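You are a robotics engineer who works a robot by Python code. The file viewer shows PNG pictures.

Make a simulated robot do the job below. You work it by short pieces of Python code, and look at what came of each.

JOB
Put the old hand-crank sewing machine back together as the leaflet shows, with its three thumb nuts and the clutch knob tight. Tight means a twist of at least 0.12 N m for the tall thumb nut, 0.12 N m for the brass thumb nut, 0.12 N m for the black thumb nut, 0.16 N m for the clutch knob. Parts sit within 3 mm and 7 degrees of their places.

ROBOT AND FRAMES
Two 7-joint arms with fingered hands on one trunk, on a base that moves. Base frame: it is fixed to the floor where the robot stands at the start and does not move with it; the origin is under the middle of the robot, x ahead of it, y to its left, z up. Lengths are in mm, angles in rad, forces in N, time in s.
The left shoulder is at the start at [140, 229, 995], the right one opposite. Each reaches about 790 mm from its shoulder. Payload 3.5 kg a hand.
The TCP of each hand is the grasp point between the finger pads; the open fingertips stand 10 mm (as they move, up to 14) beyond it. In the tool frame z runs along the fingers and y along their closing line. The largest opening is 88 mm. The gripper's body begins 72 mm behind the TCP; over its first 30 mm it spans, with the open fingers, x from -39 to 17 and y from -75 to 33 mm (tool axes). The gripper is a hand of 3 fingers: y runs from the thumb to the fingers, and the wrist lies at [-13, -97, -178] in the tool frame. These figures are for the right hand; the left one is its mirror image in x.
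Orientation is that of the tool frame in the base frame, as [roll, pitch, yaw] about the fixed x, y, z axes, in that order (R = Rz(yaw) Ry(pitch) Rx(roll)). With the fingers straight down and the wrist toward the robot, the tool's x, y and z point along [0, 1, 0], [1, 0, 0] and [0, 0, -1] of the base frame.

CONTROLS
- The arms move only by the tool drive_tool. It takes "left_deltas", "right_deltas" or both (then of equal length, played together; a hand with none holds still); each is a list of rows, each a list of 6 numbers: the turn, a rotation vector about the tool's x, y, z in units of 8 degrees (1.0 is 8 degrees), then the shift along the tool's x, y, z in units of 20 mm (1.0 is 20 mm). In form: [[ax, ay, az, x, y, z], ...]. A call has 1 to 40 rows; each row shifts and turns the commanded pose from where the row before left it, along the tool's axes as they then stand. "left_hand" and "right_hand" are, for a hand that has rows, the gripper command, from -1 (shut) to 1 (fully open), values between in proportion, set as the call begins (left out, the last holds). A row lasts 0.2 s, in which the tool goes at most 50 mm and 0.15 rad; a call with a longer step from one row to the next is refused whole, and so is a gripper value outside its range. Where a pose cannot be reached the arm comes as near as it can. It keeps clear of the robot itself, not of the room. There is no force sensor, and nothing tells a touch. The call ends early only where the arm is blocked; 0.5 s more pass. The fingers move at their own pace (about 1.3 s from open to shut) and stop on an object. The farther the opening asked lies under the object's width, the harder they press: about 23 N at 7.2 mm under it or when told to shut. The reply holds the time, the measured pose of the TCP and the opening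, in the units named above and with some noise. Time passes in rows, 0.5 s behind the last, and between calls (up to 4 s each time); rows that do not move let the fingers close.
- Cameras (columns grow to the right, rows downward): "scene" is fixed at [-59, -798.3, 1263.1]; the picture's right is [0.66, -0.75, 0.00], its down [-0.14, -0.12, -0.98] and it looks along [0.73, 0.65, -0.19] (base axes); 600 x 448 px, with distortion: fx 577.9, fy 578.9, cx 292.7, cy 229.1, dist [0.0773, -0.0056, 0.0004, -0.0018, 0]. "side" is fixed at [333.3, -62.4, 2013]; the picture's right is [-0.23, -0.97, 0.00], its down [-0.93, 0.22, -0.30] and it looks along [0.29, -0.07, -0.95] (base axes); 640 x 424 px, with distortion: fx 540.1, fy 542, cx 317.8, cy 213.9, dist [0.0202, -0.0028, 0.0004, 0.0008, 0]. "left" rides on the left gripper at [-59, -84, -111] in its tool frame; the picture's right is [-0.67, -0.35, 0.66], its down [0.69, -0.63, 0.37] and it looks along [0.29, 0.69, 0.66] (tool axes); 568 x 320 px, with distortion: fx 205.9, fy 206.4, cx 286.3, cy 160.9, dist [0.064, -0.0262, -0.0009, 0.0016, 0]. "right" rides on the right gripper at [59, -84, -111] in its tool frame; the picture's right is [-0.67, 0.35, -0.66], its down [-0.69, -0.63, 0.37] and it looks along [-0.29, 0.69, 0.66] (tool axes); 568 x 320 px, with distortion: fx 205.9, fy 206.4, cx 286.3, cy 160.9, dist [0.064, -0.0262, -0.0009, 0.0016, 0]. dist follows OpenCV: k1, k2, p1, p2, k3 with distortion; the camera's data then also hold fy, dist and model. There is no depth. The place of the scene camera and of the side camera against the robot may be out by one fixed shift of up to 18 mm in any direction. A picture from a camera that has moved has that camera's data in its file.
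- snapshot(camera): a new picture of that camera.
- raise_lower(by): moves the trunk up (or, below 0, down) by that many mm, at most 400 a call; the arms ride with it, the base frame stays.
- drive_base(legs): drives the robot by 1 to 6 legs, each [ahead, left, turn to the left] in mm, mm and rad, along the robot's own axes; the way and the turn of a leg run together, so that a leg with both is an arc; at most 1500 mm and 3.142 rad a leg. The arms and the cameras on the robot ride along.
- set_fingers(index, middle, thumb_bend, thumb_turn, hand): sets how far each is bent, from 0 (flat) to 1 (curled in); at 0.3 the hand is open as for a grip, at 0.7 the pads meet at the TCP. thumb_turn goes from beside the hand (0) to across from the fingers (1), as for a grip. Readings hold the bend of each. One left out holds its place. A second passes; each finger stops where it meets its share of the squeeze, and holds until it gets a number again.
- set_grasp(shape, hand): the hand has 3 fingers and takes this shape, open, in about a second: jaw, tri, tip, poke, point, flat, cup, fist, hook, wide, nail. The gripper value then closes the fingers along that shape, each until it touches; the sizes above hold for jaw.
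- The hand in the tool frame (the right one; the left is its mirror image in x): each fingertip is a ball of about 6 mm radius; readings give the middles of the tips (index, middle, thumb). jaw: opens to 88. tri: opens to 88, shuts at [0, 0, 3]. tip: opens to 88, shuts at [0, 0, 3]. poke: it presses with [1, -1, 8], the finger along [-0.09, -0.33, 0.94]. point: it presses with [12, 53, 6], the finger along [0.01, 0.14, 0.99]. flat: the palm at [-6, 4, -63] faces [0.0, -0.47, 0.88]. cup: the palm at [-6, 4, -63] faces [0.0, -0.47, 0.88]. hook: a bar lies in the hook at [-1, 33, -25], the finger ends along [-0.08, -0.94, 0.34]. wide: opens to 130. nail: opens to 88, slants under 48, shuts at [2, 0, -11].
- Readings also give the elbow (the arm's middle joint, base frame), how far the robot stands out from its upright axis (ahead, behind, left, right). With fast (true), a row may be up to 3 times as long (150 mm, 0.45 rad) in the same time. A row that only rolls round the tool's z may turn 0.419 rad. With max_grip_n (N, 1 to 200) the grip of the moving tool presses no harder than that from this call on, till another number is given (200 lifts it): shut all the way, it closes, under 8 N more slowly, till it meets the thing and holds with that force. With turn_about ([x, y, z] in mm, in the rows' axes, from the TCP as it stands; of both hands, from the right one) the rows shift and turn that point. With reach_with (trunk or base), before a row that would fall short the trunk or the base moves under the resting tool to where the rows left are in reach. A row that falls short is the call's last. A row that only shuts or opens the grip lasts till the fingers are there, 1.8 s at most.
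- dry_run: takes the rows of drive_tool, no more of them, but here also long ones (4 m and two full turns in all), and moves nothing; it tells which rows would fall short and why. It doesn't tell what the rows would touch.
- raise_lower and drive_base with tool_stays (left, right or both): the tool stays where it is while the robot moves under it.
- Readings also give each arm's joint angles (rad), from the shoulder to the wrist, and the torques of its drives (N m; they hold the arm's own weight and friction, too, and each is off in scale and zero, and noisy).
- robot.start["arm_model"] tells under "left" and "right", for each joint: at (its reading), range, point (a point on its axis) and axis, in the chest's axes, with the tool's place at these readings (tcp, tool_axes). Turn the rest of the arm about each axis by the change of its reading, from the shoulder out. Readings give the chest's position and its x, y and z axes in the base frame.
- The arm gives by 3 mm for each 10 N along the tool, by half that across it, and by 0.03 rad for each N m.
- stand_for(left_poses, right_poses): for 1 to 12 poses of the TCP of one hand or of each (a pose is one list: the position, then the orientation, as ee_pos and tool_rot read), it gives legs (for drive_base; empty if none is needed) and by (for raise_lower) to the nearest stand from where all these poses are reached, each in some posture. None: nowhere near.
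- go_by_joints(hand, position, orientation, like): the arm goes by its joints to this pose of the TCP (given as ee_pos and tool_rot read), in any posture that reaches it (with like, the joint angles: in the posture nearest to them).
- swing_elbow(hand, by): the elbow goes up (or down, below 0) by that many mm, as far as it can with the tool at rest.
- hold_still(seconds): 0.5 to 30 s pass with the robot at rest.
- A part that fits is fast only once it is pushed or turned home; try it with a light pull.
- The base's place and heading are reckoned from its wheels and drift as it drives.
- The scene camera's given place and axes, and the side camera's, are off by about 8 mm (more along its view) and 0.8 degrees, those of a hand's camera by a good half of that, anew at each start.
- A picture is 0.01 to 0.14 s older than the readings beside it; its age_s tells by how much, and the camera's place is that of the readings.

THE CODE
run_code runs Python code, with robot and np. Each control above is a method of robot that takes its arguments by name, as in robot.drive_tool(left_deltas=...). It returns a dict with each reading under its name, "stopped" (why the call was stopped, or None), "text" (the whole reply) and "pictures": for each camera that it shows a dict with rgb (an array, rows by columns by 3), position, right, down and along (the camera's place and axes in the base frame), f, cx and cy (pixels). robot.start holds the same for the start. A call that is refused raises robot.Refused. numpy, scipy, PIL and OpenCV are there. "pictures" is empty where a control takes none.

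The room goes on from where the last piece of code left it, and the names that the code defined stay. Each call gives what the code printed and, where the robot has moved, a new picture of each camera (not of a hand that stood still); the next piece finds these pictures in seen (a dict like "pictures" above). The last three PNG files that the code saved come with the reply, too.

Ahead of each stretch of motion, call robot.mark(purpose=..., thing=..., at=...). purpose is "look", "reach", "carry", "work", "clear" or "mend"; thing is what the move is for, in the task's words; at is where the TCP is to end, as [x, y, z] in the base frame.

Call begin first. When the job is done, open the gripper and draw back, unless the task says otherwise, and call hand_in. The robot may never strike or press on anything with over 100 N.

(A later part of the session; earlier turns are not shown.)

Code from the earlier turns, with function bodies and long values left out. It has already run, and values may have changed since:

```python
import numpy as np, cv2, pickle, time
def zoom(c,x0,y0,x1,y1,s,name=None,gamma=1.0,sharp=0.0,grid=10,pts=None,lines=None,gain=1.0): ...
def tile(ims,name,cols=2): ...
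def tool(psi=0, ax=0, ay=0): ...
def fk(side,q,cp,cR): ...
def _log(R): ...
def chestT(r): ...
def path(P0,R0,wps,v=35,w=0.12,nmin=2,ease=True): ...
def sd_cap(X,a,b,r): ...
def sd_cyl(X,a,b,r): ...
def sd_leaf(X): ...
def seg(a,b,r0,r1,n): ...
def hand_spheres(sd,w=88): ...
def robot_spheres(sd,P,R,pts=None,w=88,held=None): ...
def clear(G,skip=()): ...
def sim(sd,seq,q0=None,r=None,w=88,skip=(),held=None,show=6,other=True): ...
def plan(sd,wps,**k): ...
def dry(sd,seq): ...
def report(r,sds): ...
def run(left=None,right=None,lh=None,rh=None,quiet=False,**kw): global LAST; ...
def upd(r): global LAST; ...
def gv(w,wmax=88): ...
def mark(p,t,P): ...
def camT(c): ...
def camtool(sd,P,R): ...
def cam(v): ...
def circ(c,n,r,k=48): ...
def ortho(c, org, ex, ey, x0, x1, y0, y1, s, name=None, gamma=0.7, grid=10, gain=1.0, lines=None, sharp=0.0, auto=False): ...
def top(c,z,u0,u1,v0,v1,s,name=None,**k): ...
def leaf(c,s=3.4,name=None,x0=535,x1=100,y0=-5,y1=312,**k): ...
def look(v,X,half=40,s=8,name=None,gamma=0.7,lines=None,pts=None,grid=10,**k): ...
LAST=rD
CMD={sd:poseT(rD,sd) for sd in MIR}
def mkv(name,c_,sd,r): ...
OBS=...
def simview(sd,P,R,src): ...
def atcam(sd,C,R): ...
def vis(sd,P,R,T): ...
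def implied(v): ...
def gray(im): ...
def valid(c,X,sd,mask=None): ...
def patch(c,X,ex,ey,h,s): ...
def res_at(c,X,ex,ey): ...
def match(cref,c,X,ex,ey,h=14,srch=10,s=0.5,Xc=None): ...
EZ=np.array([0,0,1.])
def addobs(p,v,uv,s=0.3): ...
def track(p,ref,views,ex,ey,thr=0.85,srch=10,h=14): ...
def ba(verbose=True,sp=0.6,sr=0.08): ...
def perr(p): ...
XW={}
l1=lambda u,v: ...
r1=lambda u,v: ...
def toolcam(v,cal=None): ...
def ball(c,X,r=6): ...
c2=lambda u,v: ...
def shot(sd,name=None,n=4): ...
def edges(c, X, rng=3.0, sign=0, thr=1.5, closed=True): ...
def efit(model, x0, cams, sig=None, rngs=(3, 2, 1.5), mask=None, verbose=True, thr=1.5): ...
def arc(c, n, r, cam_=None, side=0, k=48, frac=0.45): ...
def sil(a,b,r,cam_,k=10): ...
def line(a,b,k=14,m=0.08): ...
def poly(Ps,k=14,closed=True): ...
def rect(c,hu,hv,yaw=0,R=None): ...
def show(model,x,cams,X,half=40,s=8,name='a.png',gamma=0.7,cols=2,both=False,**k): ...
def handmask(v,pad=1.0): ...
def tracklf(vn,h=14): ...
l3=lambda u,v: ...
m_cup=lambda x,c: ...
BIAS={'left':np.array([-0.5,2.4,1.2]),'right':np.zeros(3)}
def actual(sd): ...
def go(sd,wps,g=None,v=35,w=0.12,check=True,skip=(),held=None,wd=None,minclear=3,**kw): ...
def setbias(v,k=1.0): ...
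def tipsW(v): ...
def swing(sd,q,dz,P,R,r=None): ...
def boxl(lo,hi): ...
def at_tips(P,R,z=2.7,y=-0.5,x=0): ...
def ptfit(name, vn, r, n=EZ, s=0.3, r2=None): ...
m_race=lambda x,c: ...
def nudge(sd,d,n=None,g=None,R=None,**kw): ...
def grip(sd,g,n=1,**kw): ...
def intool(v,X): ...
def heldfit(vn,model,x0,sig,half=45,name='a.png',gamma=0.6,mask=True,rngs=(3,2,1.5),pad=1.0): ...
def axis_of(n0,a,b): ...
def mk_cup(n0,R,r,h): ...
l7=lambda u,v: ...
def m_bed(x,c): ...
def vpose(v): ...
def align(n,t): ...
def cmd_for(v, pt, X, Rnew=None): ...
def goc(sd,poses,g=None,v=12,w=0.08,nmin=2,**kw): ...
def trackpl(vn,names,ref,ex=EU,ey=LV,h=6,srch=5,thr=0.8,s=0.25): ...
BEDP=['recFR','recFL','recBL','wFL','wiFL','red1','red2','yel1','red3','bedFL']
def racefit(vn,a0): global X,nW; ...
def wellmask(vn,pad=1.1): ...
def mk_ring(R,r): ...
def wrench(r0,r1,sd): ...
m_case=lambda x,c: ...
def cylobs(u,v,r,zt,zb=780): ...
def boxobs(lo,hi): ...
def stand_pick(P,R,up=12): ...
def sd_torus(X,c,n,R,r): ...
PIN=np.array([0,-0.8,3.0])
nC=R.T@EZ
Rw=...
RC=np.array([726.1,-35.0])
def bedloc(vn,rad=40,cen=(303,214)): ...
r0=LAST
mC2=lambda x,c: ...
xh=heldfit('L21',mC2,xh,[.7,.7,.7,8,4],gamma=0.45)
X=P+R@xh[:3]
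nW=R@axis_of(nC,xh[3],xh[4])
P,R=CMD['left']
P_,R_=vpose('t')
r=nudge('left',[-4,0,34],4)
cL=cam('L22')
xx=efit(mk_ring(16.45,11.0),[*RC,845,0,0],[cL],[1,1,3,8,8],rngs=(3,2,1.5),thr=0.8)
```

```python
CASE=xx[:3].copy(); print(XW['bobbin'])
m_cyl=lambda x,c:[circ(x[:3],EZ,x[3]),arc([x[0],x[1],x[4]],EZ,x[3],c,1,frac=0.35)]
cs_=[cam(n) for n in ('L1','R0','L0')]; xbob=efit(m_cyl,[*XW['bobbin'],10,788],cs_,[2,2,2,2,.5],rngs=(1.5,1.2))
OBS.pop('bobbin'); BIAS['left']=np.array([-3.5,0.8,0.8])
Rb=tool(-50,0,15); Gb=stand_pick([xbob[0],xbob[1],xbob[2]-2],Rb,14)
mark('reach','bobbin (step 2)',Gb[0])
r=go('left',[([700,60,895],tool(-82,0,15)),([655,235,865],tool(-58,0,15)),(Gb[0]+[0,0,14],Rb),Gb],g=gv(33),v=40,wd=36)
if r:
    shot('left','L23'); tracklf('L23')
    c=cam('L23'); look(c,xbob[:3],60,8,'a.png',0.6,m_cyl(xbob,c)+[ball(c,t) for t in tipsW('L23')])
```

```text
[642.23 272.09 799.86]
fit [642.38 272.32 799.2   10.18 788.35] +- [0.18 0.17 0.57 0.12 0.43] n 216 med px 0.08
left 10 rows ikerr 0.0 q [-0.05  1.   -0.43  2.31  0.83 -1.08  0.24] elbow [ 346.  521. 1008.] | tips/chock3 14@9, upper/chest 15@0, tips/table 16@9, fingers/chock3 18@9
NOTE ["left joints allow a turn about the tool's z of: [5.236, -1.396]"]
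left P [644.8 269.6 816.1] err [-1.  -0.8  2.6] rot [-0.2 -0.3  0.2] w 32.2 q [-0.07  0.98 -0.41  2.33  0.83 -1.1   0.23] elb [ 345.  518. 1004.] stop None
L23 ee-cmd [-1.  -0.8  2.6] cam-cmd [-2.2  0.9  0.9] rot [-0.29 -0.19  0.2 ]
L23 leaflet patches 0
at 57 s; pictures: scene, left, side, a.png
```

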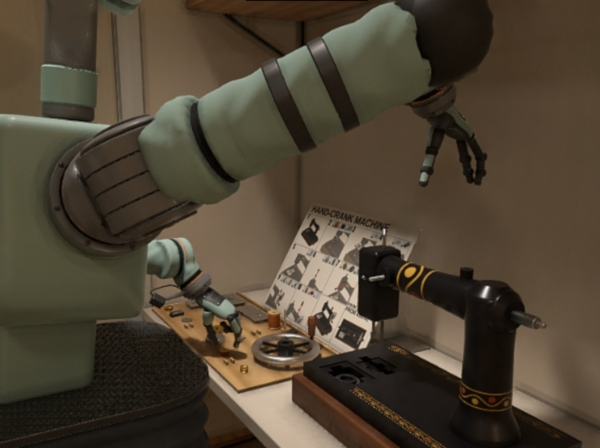

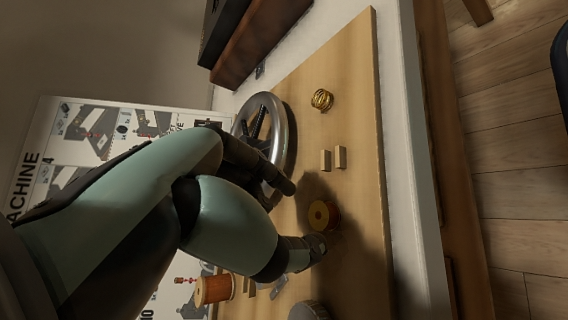

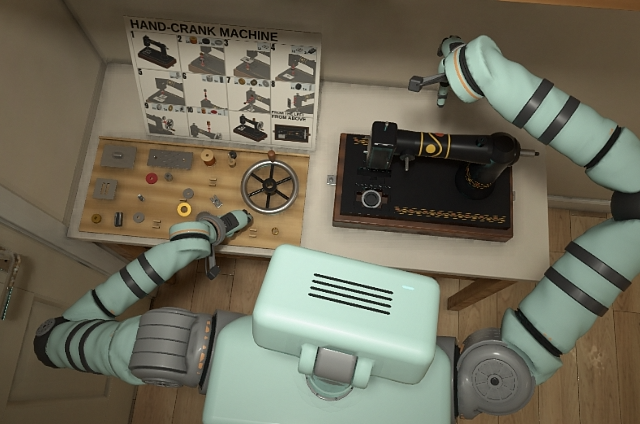

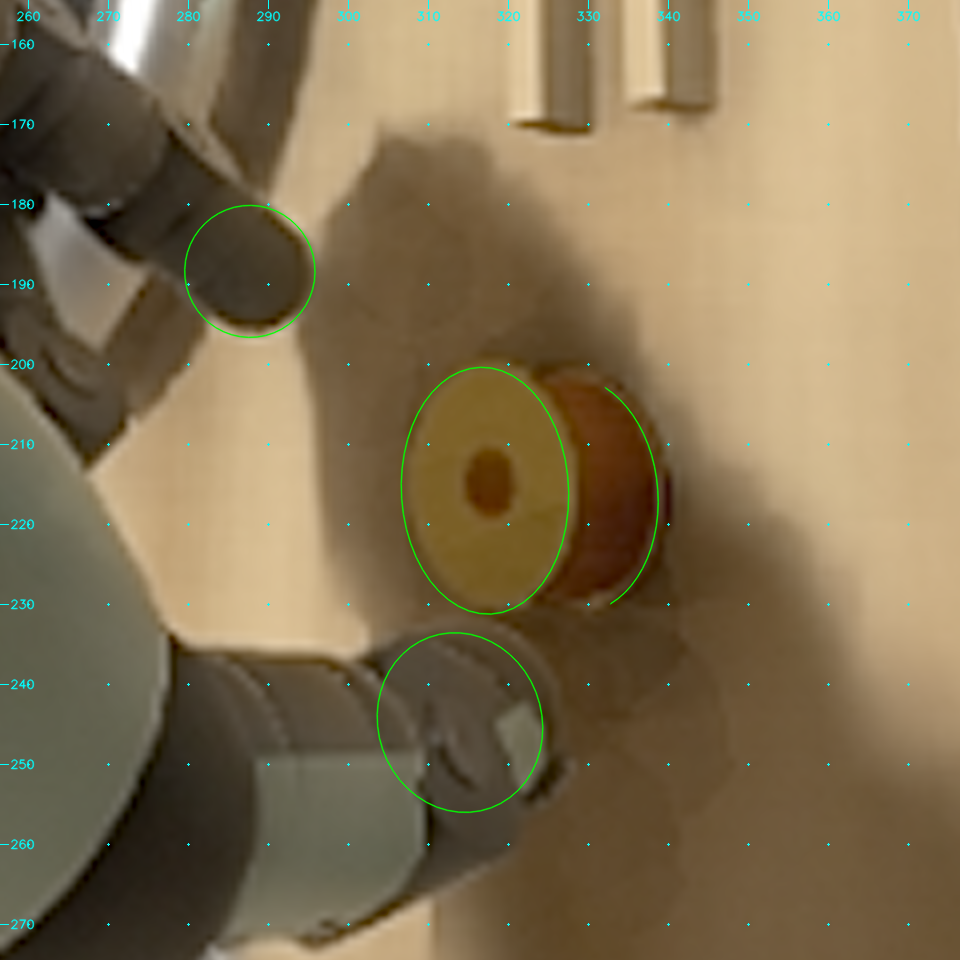

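```python
c=cam('L23'); c['mask']=handmask('L23')
m_bob=lambda x,c:m_cyl(x,c)+[circ(x[:3],EZ,x[5],24)]
xb1=efit(m_bob,[*xbob,3],[c],[1.5,1.5,0.6,0.3,0.5,1])
T_=cmd_for('L23',PIN,[xb1[0],xb1[1],xb1[2]-2.0]); print(T_[0]-CMD['left'][0])
r=goc('left',[T_],v=7,quiet=True)
r=grip('left',-1,max_grip_n=10); shot('left','L24')
P,R=vpose('L24'); print('pinch at',P+R@PIN); nB=R.T@EZ; pB=intool('L24',xb1[:3]); print(pB)
mB=mk_cup(nB,xb1[3],xb1[5],xb1[2]-xb1[4])
if 12<r['left_width']<24:
    mark('carry','bobbin into the bobbin case',[726,-35,855])
    r=nudge('left',[0,0,24],3,quiet=True); print(r['left_width'])
    if r['left_width']>9:
        BIAS['left']=np.array([-1.5,0.5,1.8])
        r=go('left',[([660,235,875],tool(-58,0,15)),([712,80,895],tool(-82,0,15)),([723,-35,878],Rw),(np.array([726.5,-34.5,863])-Rw@pB,Rw)],wd=22,v=35,skip=('bed',))
        if r:
            shot('left','L25',6); trackpl('L25',BEDP,'L7'); ba(False)
            xh=heldfit('L25',mB,[*pB,0,0],[1.5,1.5,1,6,4],half=30,gamma=0.5); P,R=vpose('L25'); X=P+R@xh[:3]; nW=R@axis_of(nB,xh[3],xh[4]); print('bobbin',X,nW); db=bedloc('L25',28)
```

```text
fit [641.07 271.82 799.43  10.07 788.05   2.92] +- [0.4  0.11 0.39 0.11 0.41 0.14] n 98 med px 0.13
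[ -3.19   0.29 -14.92]
NOTE ["left joints allow a turn about the tool's z of: [5.236, -1.396]"]
NOTE ["left joints allow a turn about the tool's z of: [5.236, -1.396]"]
left P [640.3 271.1 801.9] err [-2.3  0.5  3.3] rot [-0.2 -0.3  0.2] w 15.3 q [-0.09  0.96 -0.43  2.3   0.79 -1.06  0.2 ] elb [ 338.  516. 1001.] stop None
tips [[-0.8, 12.0, 2.3], [7.0, -2.9, -43.8], [0.9, -15.1, 2.3]] [0.64, 0.96, 0.63, 1.0]
L24 ee-cmd [-2.3  0.5  3.3] cam-cmd [-3.   1.4  2. ] rot [-0.15 -0.1   0.23]
pinch at [640.01 272.72 798.34]
[0.5  0.57 2.01]
NOTE ["left joints allow a turn about the tool's z of: [5.236, -1.571]"]
15.1
left 12 rows ikerr 0.0 q [ 0.84  0.36 -0.89  1.76  1.22 -1.36 -0.04] elbow [579. 321. 983.] | palm/head 13@11, upper/chest 16@10, flange/head 21@11, elbow/handle 22@1
NOTE ["left joints allow a turn about the tool's z of: [4.189, -1.396]"]
left P [725.  -34.1 865.6] err [-2.   0.3  2.6] rot [-0.2 -0.1  0.1] w 15.1 q [ 0.83  0.37 -0.89  1.78  1.21 -1.37 -0.03] elb [575. 322. 978.] stop None
L25 ee-cmd [-2.   0.3  2.6] cam-cmd [-0.6  1.1  2.8] rot [-0.22 -0.08  0.13]
L25 tracked ['recFR', 'recFL', 'recBL', 'wFL', 'yel1']
fit [ 2.03 -0.64  2.34  0.5  -0.42] +- [0.43 0.58 0.84 1.66 2.42] n 58 med px 0.12
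bobbin [728.17 -32.55 863.89] [ 0.01 -0.01  1.  ]
bed seen at [ 0.1   0.11 -0.07]
at 64 s; pictures: scene, left, side, a.png
```

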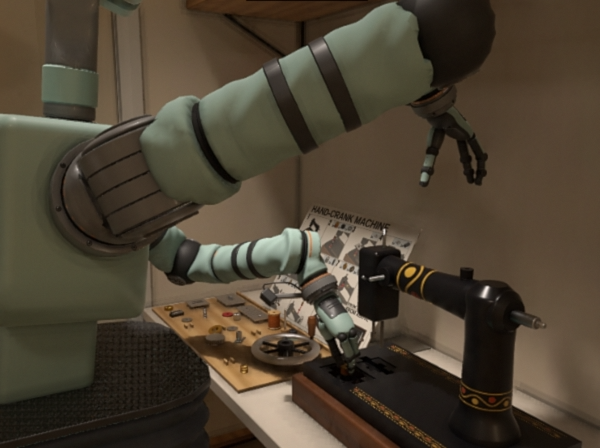

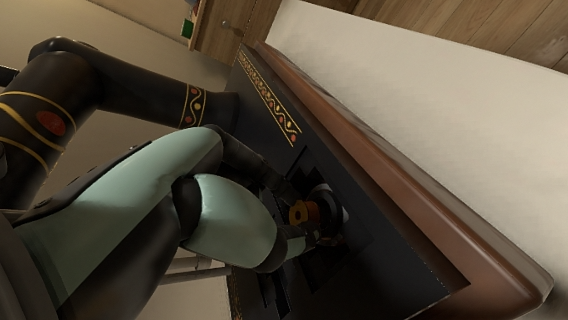

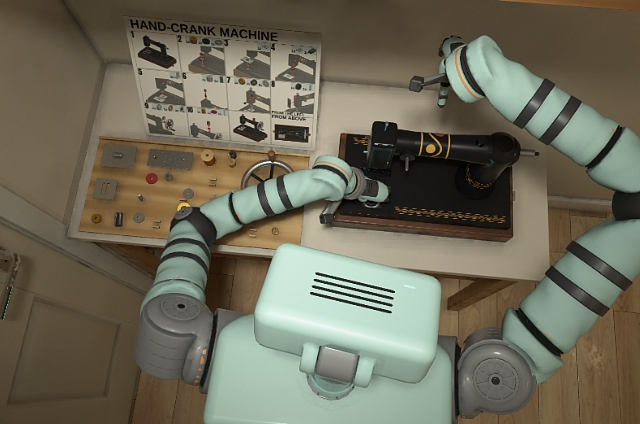

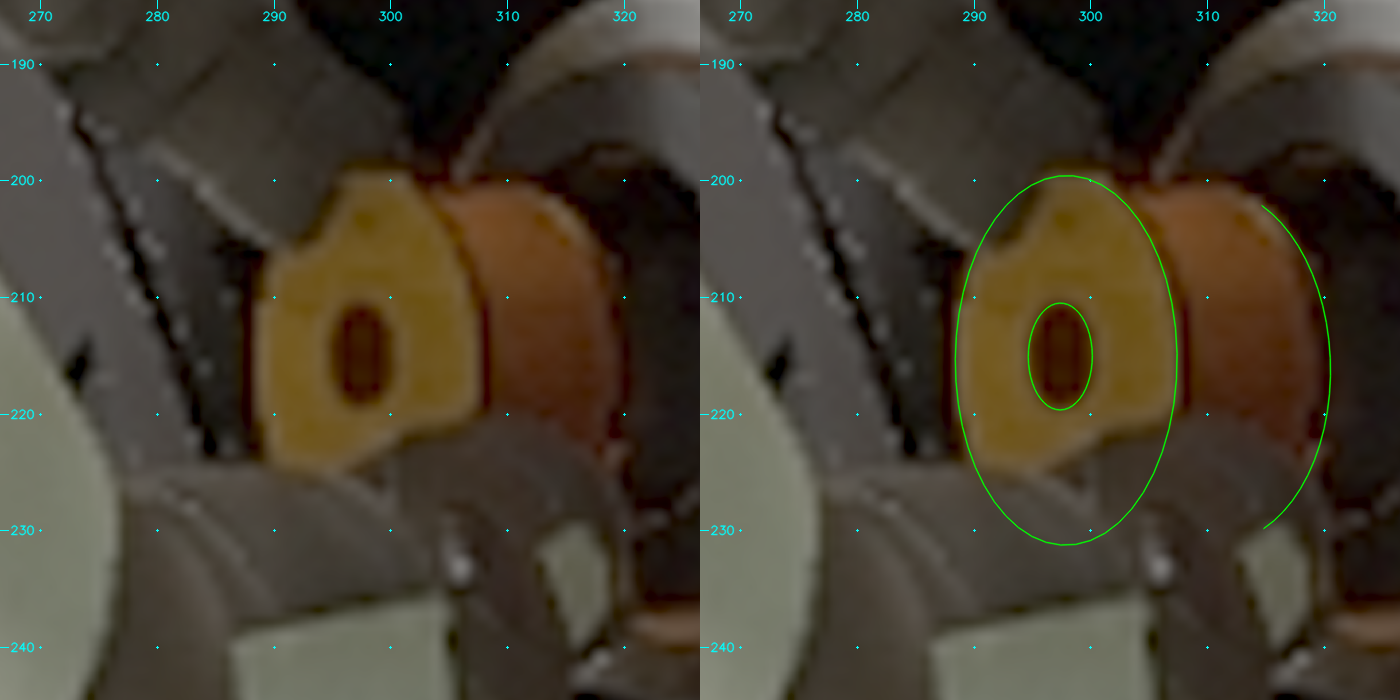

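```python
def meas(vn,model,xh,n0,sig,ref='L7',pts=None,half=30,rad=28,bed=True,gamma=0.5):
    shot('left',vn,6); trackpl(vn,pts or BEDP,ref); ba(False)
    xh=heldfit(vn,model,xh,sig,half=half,gamma=gamma); P,R=vpose(vn); X=P+R@xh[:3]; nW=R@axis_of(n0,xh[3],xh[4])
    if bed: X=X-bedloc(vn,rad)
    print('part',X,nW); return xh,X,nW
CC=np.array([726.4,-34.5])
P,R=CMD['left']; d=np.array([CC[0]-X[0],CC[1]-X[1],0])
r=run(left=[(P+d+[0,0,-1.5],R),(P+d+[0,0,-4.5],R),(P+d+[0,0,-6.3],R)]); r0=r
xh,X,nW=meas('L26',mB,xh,nB,[.7,.7,.7,6,4])
```

```text
NOTE ["left joints allow a turn about the tool's z of: [4.189, -1.222]"]
left P [723.4 -36.6 858.3] err [-1.8 -0.2  1.6] rot [-0.2 -0.1  0.1] w 15.1 q [ 0.81  0.36 -0.9   1.77  1.18 -1.35 -0.04] elb [575. 322. 978.] stop None
L26 ee-cmd [-1.8 -0.2  1.6] cam-cmd [-1.6  0.4  0.9] rot [-0.18 -0.06  0.03]
L26 tracked ['recFR', 'yel1']
fit [ 2.04 -0.6   2.41  0.21 -0.52] +- [0.28 0.38 0.54 1.59 2.32] n 58 med px 0.12
bed seen at [ 0.21 -0.07 -0.22]
part [725.83 -35.32 855.95] [ 0.   -0.01  1.  ]
at 65 s; pictures: scene, left, side, a.png
```

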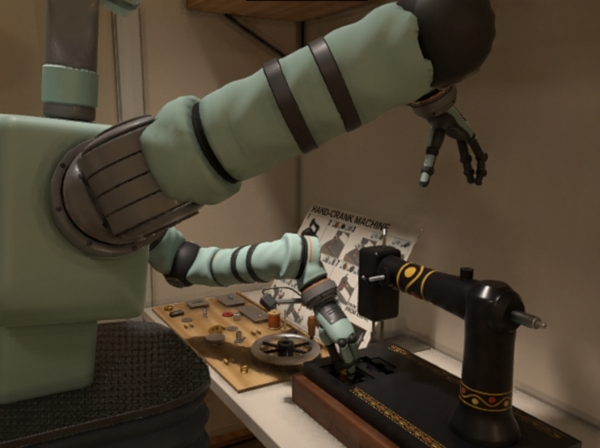

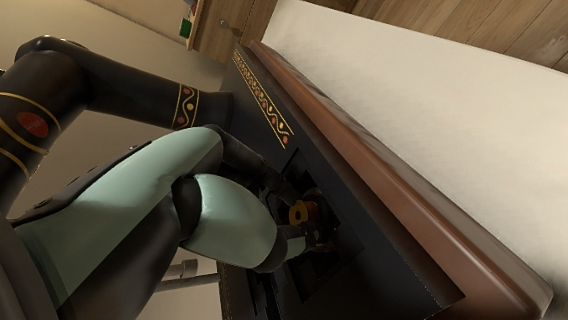

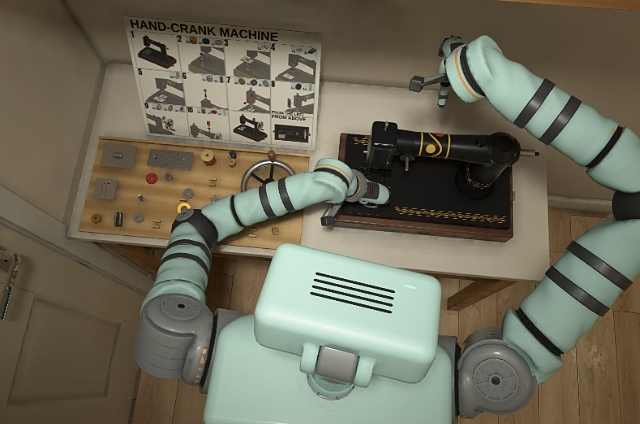

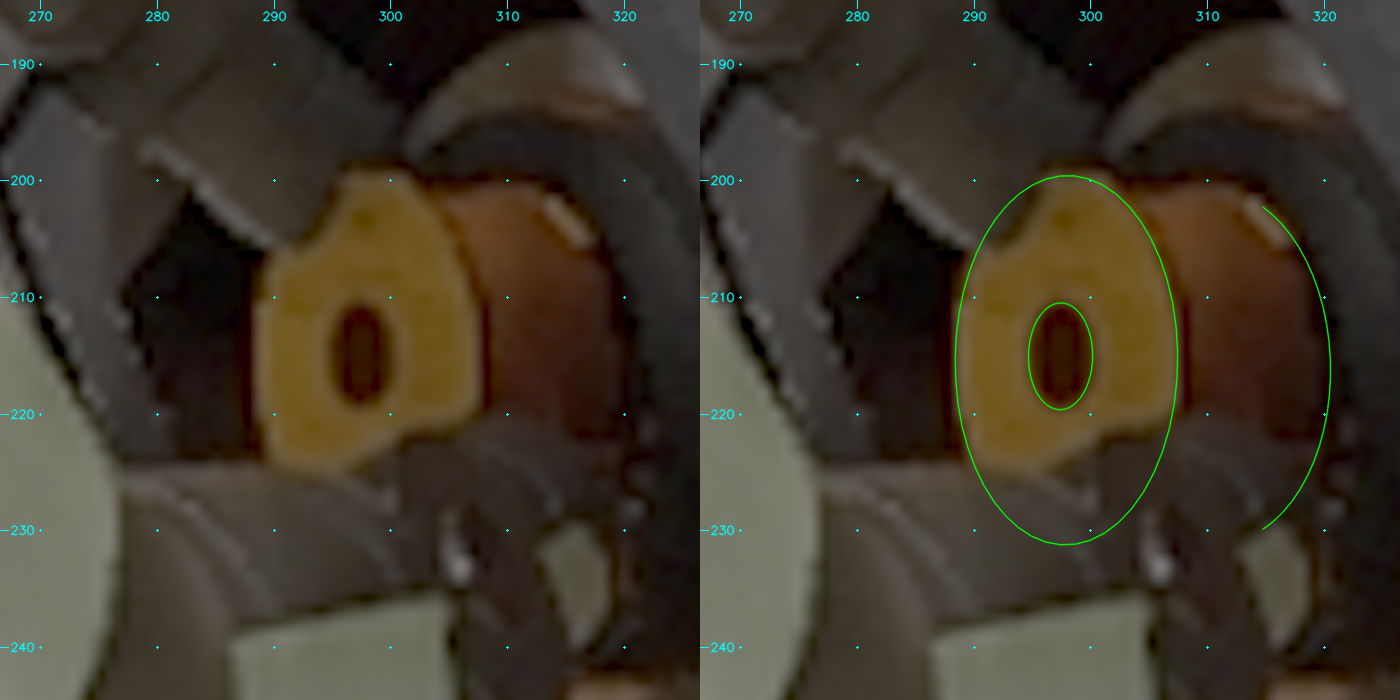

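```python
P,R=CMD['left']; d=np.array([0.7,0.8,0])
r=run(left=[(P+d+[0,0,0.3],R),(P+d+[0,0,-1.5],R),(P+d+[0,0,-3.5],R),(P+d+[0,0,-5.5],R)]); print(wrench(r0,r,'left'))
xh,X,nW=meas('L27',mB,xh,nB,[.7,.7,.7,8,4])
```

```text
NOTE ["left joints allow a turn about the tool's z of: [4.189, -1.222]"]
left P [724.1 -36.2 854.6] err [-1.8 -0.6  3.4] rot [-0.3 -0.1  0.1] w 15.0 q [ 0.81  0.35 -0.9   1.76  1.18 -1.34 -0.05] elb [574. 318. 976.] stop None
[-1.14  1.44  4.19]
L27 ee-cmd [-1.8 -0.6  3.4] cam-cmd [-1.5 -0.2  3.1] rot [-0.28 -0.09  0.1 ]
L27 tracked ['recFR', 'yel1']
fit [ 2.21 -0.58  2.54 -1.64 -1.95] +- [0.31 0.38 0.54 2.71 2.97] n 53 med px 0.17
bed seen at [ 0.05  0.06 -0.17]
part [726.92 -35.63 852.81] [-0.03 -0.03  1.  ]
at 67 s; pictures: scene, left, side, a.png
```

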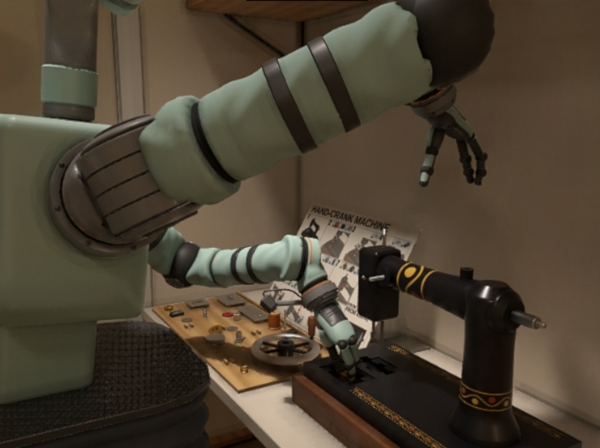

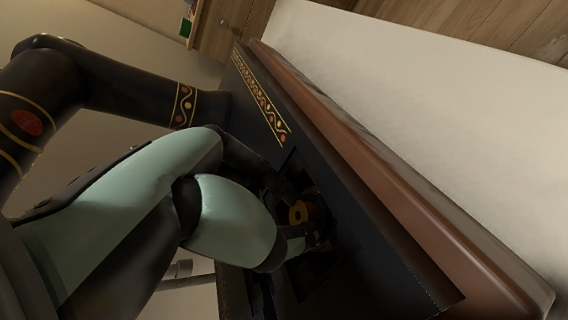

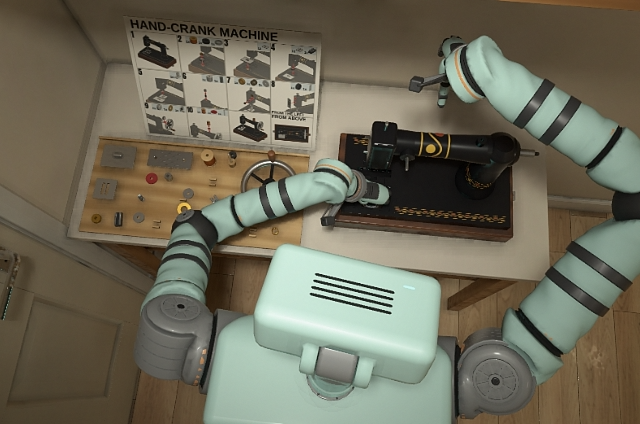

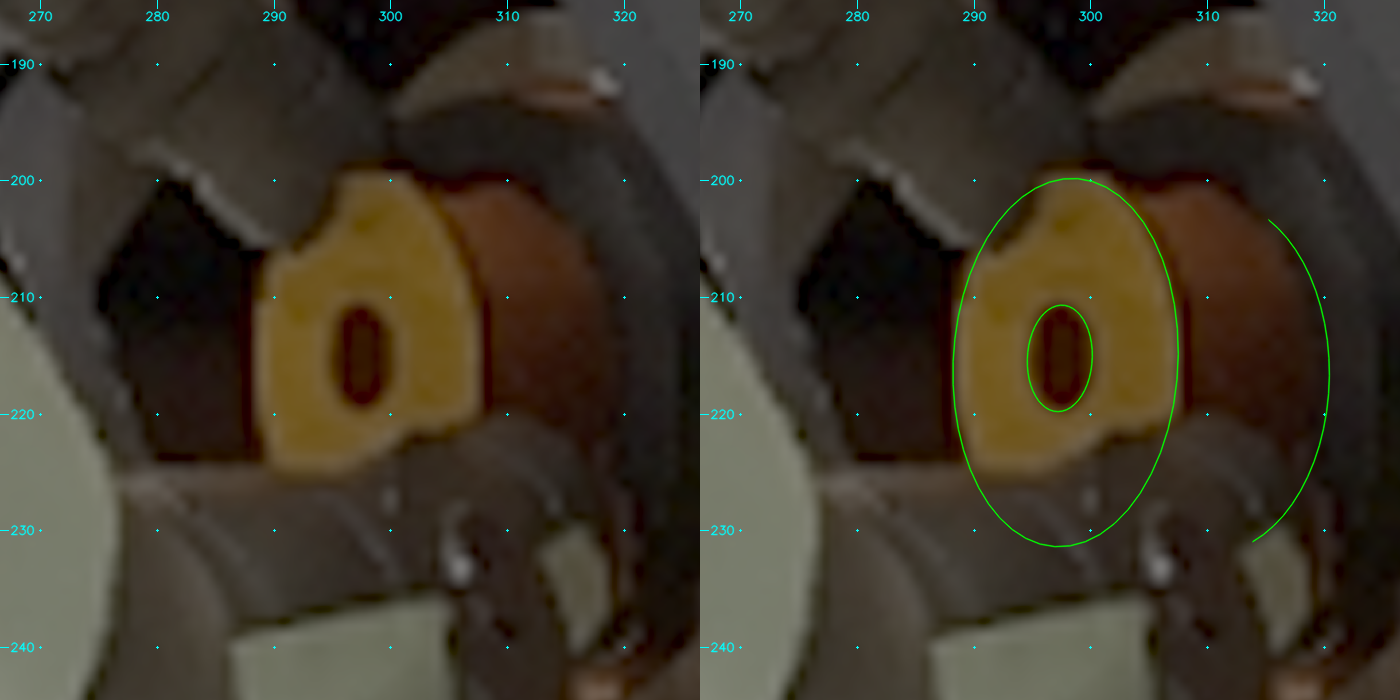

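```python
mark('clear','bobbin',[720,-35,885])
r=grip('left',gv(31),quiet=True)
r=nudge('left',[-5,0,32],4); shot('left','L28',6); trackpl('L28',BEDP,'L7'); ba(False)
cL=cam('L28'); cL['mask']=wellmask('L28')
mm=mk_ring(xb1[3],xb1[5]); xx=efit(mm,[*CC,850,0,0],[cL],[.5,.5,3,8,8],rngs=(3,2,1.5),thr=0.8); show(mm,xx,[cL],xx[:3],45,8,'a.png',0.45,both=True)
tile([top(n,800,610,850,520,660,4.5) for n in ('S0','L0','R0','L4')],'b.png',2)
```

```text
NOTE ["left joints allow a turn about the tool's z of: [4.189, -1.222]"]
tips [[-0.1, 20.6, 2.8], [6.7, -3.2, -40.7], [0.1, -22.1, 3.3]] [0.56, 0.93, 0.56, 1.0]
NOTE ["left joints allow a turn about the tool's z of: [4.189, -1.396]"]
left P [718.7 -35.  885.3] err [-2.3  0.5  2.1] rot [-0.2 -0.1  0.1] w 30.9 q [ 0.86  0.38 -0.89  1.84  1.23 -1.42  0.04] elb [585. 324. 991.] stop None
L28 ee-cmd [-2.3  0.5  2.1] cam-cmd [-1.8  1.7  1.1] rot [-0.21 -0.15  0.15]
L28 tracked ['recFR', 'recFL', 'recBL', 'wFL', 'yel1', 'red3']
fit [725.87 -34.91 848.82   0.08  -0.58] +- [0.38 0.3  0.52 1.24 1.29] n 146 med px 0.02
at 69 s; pictures: scene, left, side, a.png
```

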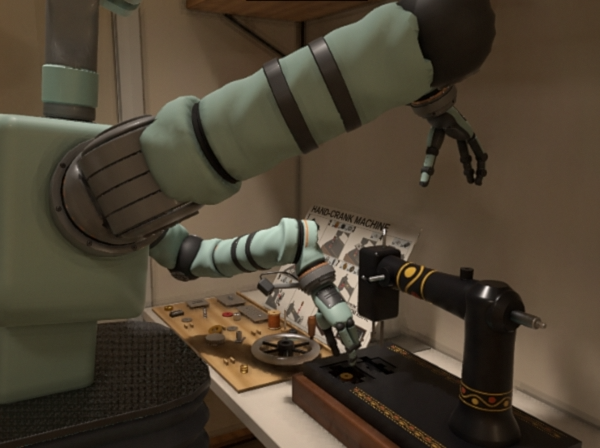

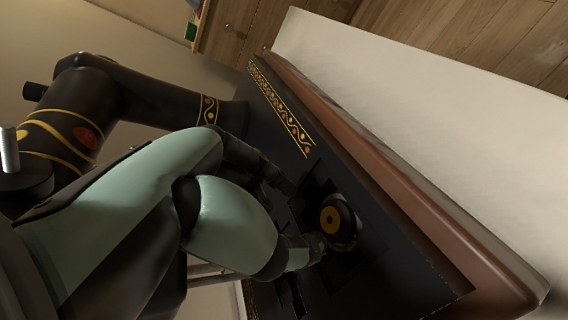

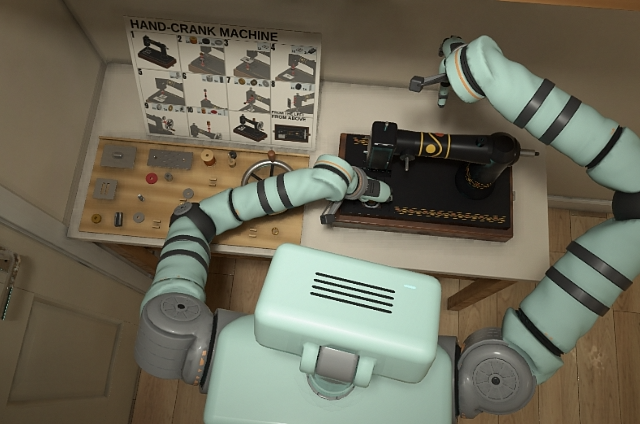

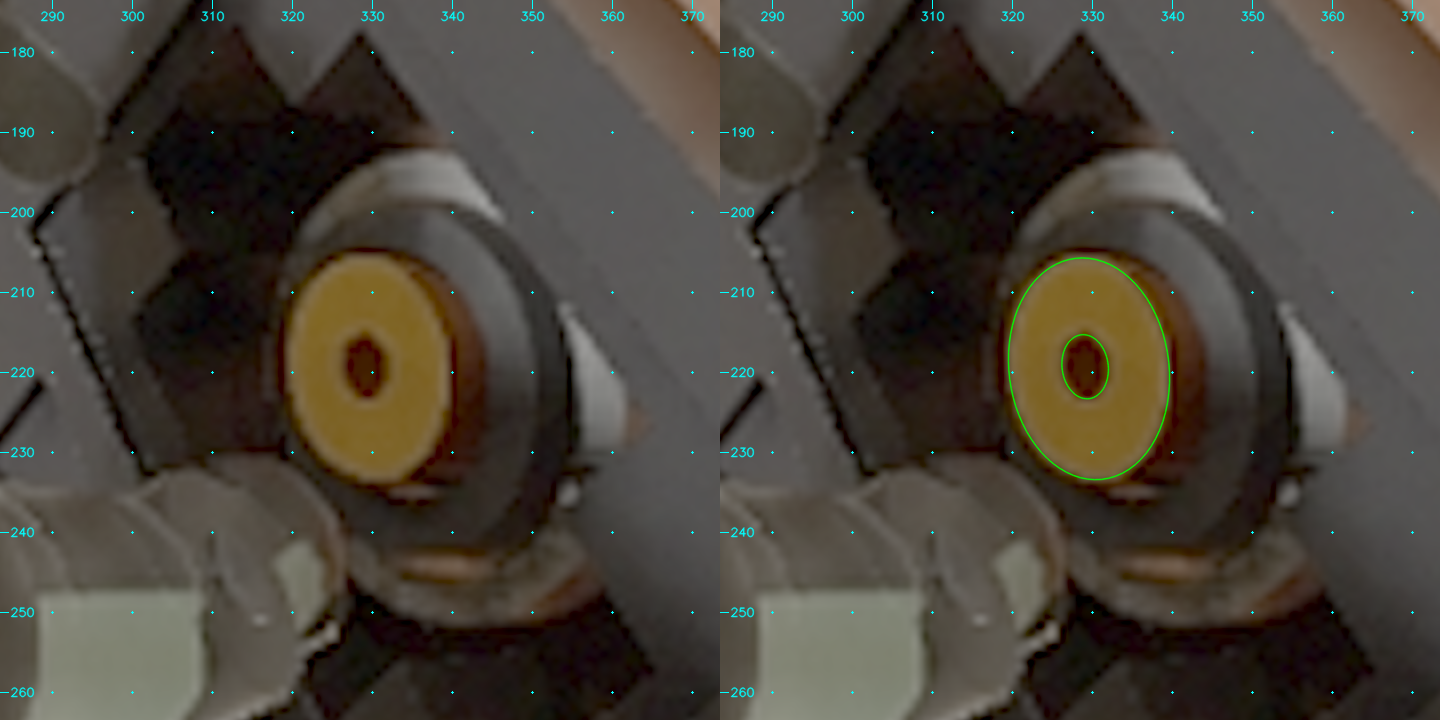

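View /workdir/runs/start0/b.png

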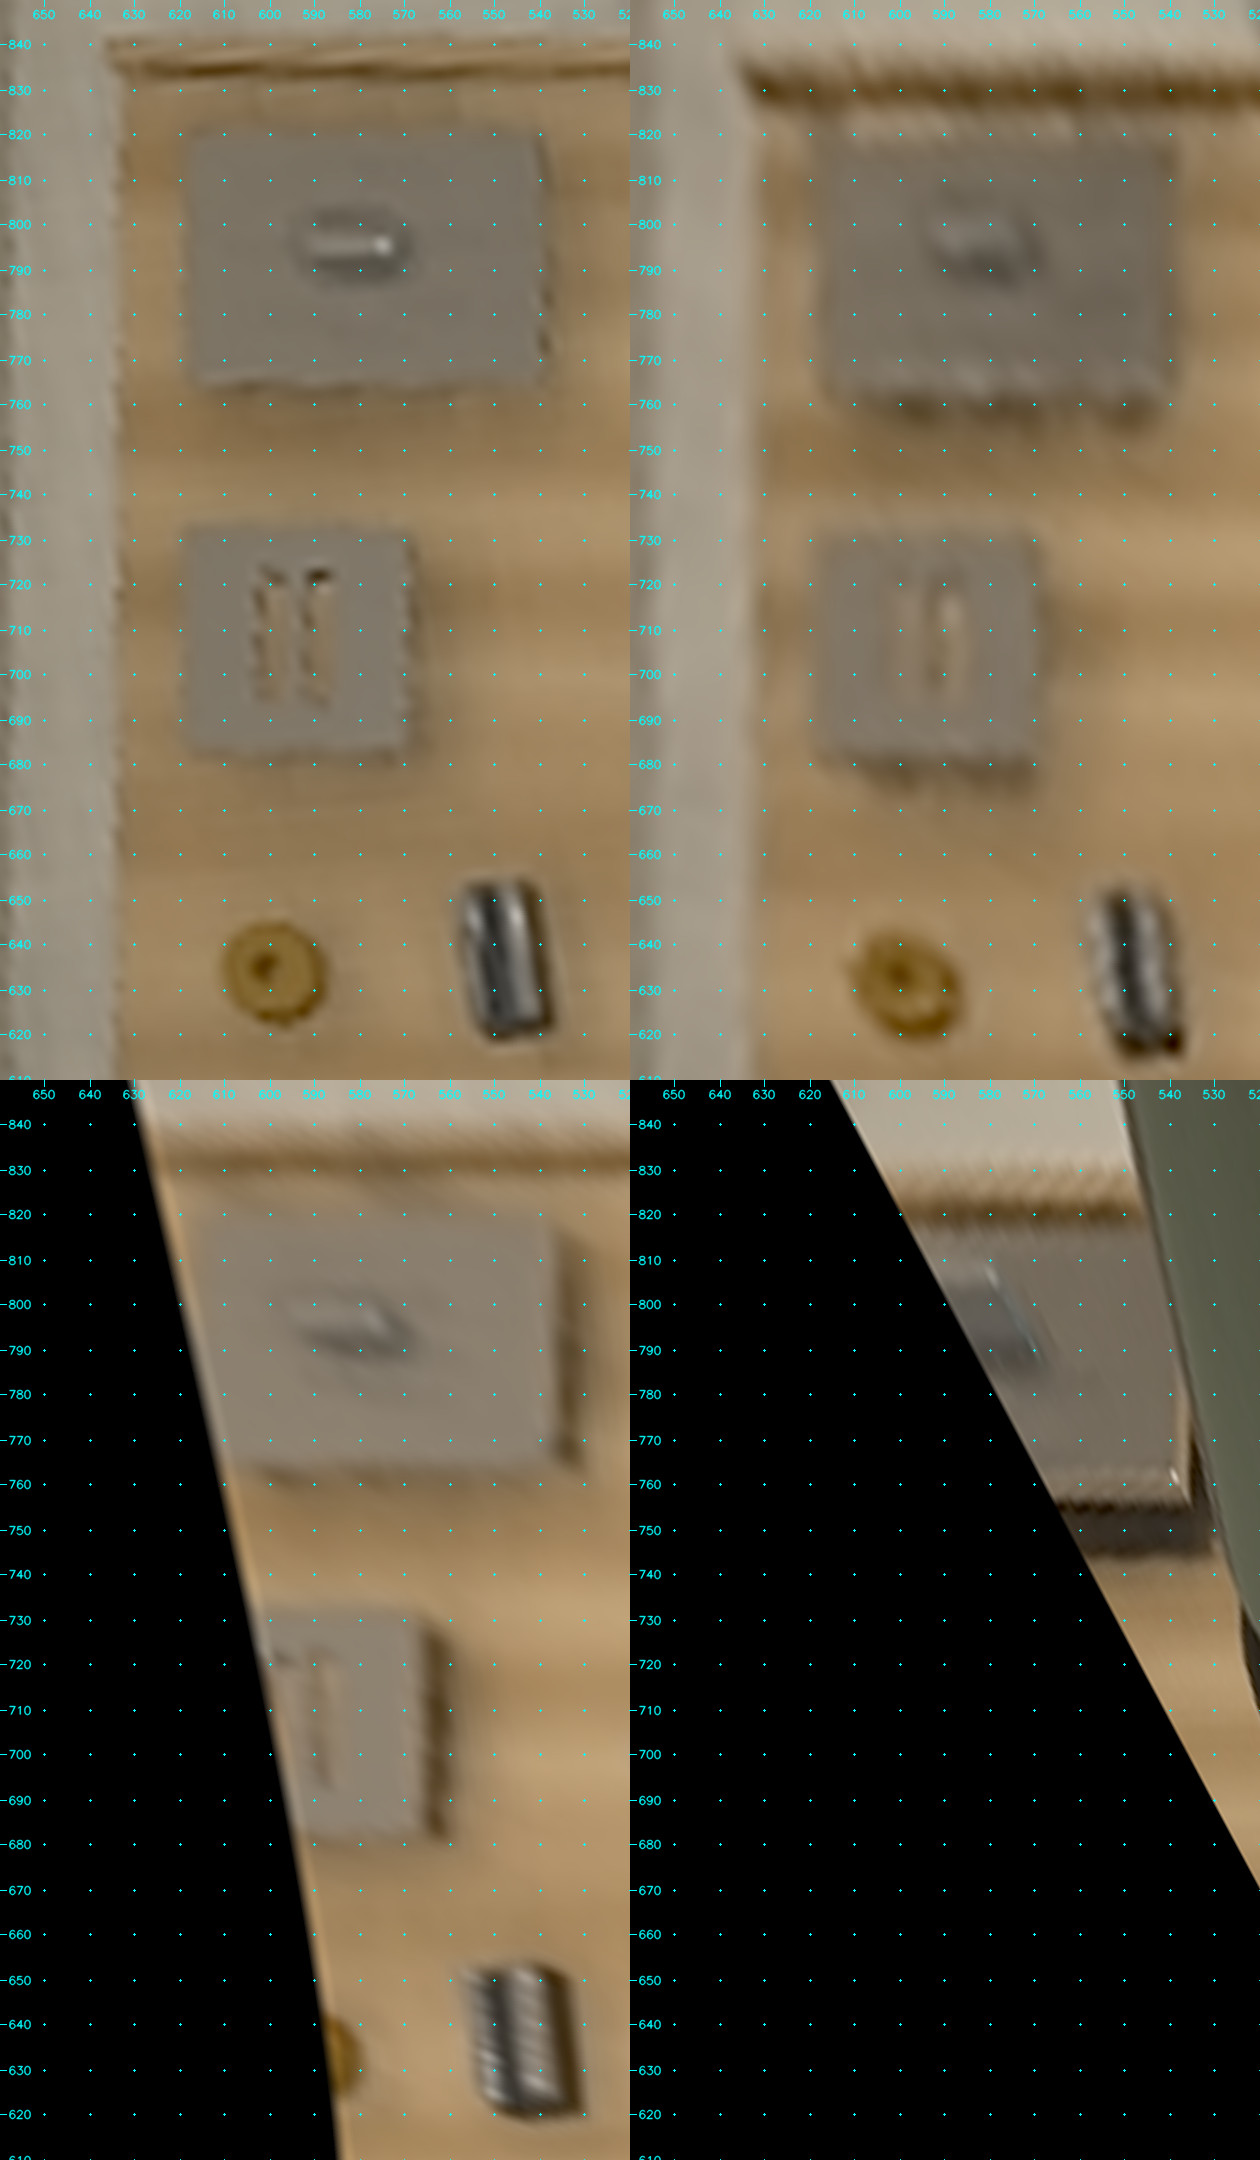

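```python
OBS['slide']=boxobs([764,538,780],[822,620,800.5]); OBS['nplate']=boxobs([681,568,780],[733,620,800.5]); OBS['dog']=boxobs([619,540,780],[656,560,801]); OBS['bnut']=cylobs(635,601,11,797)
BIAS['left']=np.array([-2.0,1.5,1.5])
Rs_=tool(0); wp=[([700,60,905],tool(-75,0,12)),([720,400,900],tool(-25,0,3)),([780,570,862],Rs_),([791,580,838],Rs_)]
s_=plan('left',wp,v=42); q,wo,Q=sim('left',s_,w=50,show=6); dry('left',s_)
```

```text
left 17 rows ikerr 0.0 q [ 0.21  1.13 -0.1   1.33  1.48 -0.97  0.14] elbow [ 414.  541. 1055.] | fore/handle 5@16, elbow/handle 14@8, upper/chest 15@0, palm/head 21@0, upper/handle 22@8, tips/bed 26@0
dry: every row is in reach
at 69 s; pictures: scene, side
```

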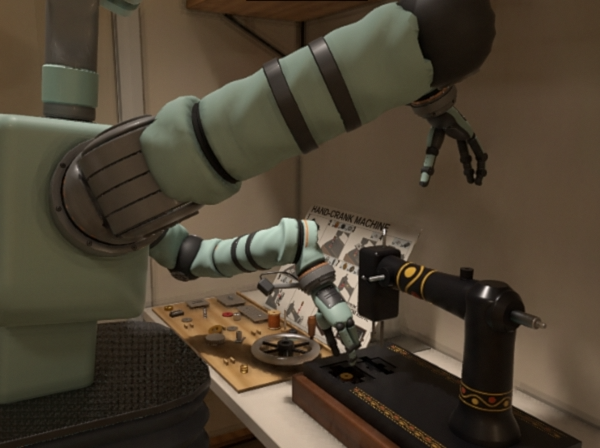

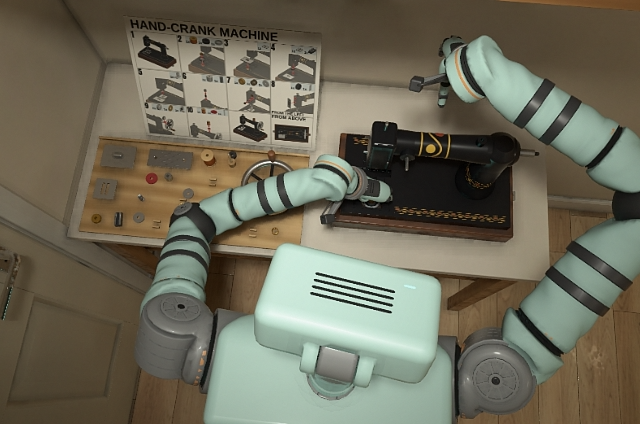

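```python
for dz in (-25,-45,-60):
    q0=swing('left',LAST['left_joint angles'],dz,*CMD['left']); print(dz,q0,fk('left',q0,*chestT(LAST))[2][3])
    q,wo,Q=sim('left',s_+path(*s_[-1],[([793,580,808],Rs_)]),q0,w=30,show=5,skip=('slide',))
    s2=path(np.array([793,580,808.]),Rs_,[([780,570,870],Rs_),([715,300,905],Rs_),([722,0,900],Rs_),([725.6,-35,863],Rs_)]); q,wo,Q=sim('left',s2,q,w=12,show=5,skip=('slide','bed'))
```

```text
-25 [ 0.77  0.28 -0.76  1.8   1.22 -1.54 -0.04] [563.23 302.71 964.03]
left 19 rows ikerr 0.0 q [ 0.23  0.87  0.15  1.25  1.31 -1.14  0.01] elbow [424. 502. 997.] | tips/table 11@18, upper/chest 15@0, fingers/table 17@18, fore/handle 18@14, elbow/handle 20@12
left 21 rows ikerr 0.0 q [ 0.76  0.07 -0.93  1.73  0.75 -2.18  1.91] elbow [549. 239. 952.] | fingers/head 0@18, palm/head 7@19, upper/chest 9@20, fingers/bars 12@19, fore/handle 17@1
-45 [ 0.68  0.18 -0.66  1.8   1.2  -1.66 -0.09] [541.25 280.88 944.05]
left 19 rows ikerr 0.0 q [ 0.28  0.72  0.36  1.26  1.21 -1.31 -0.05] elbow [435. 473. 971.] | tips/table 11@18, upper/chest 16@0, fingers/table 17@18, palm/head 21@0, tips/bed 26@0
left 21 rows ikerr 0.0 q [ 0.64 -0.04 -0.81  1.73  0.57 -2.15  1.72] elbow [514. 218. 932.] | elbow/column -17@18, fore/column -9@18, upper/column -9@18, upper/chest -3@18, fingers/head 0@18
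-60 [ 0.61  0.07 -0.56  1.79  1.16 -1.77 -0.16] [519.39 255.66 929.47]
left 19 rows ikerr 0.0 q [ 0.33  0.6   0.53  1.26  1.11 -1.43 -0.12] elbow [451. 447. 955.] | tips/table 11@18, upper/chest 15@0, fingers/table 17@18, palm/head 21@0, tips/bed 26@0
left 21 rows ikerr 0.0 q [ 0.52 -0.16 -0.7   1.72  0.36 -2.08  1.5 ] elbow [478. 190. 920.] | elbow/column -62@18, fore/column -54@18, upper/column -54@18, upper/chest -26@18, elbow/chest -9@16
at 69 s; pictures: none, as the robot has not moved
```

```python
mark('reach','slide plate (step 3)',[791,580,838])
r=upd(robot.swing_elbow(hand='left',by=-22)); report(r,['left'])
r=upd(robot.set_grasp(shape='jaw',hand='left'))
r=go('left',wp,g=gv(26),v=42,wd=60)
if r:
    print(r['left_fingertips']); shot('left','L29',6); tracklf('L29'); ba(False)
    zoom(cam('L29'),220,100,480,320,5.5,'a.png',0.6,0.3,20); top('L29',800,750,840,525,635,9,'b.png')
```

```text
left P [719.3 -36.1 886.3] err [-1.6 -0.5  3.1] rot [-0.2 -0.   0. ] w 30.9 q [ 0.78  0.3  -0.78  1.83  1.22 -1.53 -0.01] elb [569. 307. 968.] stop None
left 17 rows ikerr 0.0 q [ 0.21  0.95  0.13  1.33  1.37 -1.18  0.1 ] elbow [ 417.  517. 1015.] | fore/handle 15@15, upper/chest 15@0, elbow/handle 16@12, palm/head 23@0
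NOTE ["left joints allow a turn about the tool's z of: [1.047, -2.618]"]
left P [791.4 578.2 836.3] err [-1.6 -0.3 -0.2] rot [ 0.1 -0.3 -0.1] w 25.8 q [ 0.19  0.94  0.15  1.36  1.35 -1.18  0.11] elb [ 413.  516. 1014.] stop None
[[-5.1, 19.2, 2.5], [8.5, 20.0, 3.4], [-0.5, -19.2, 3.2]]
L29 ee-cmd [-1.6 -0.3 -0.2] cam-cmd [-1.3  1.6 -1.3] rot [ 0.15 -0.27 -0.15]
L29 leaflet patches 8
at 76 s; pictures: scene, left, side, a.png, b.png
```

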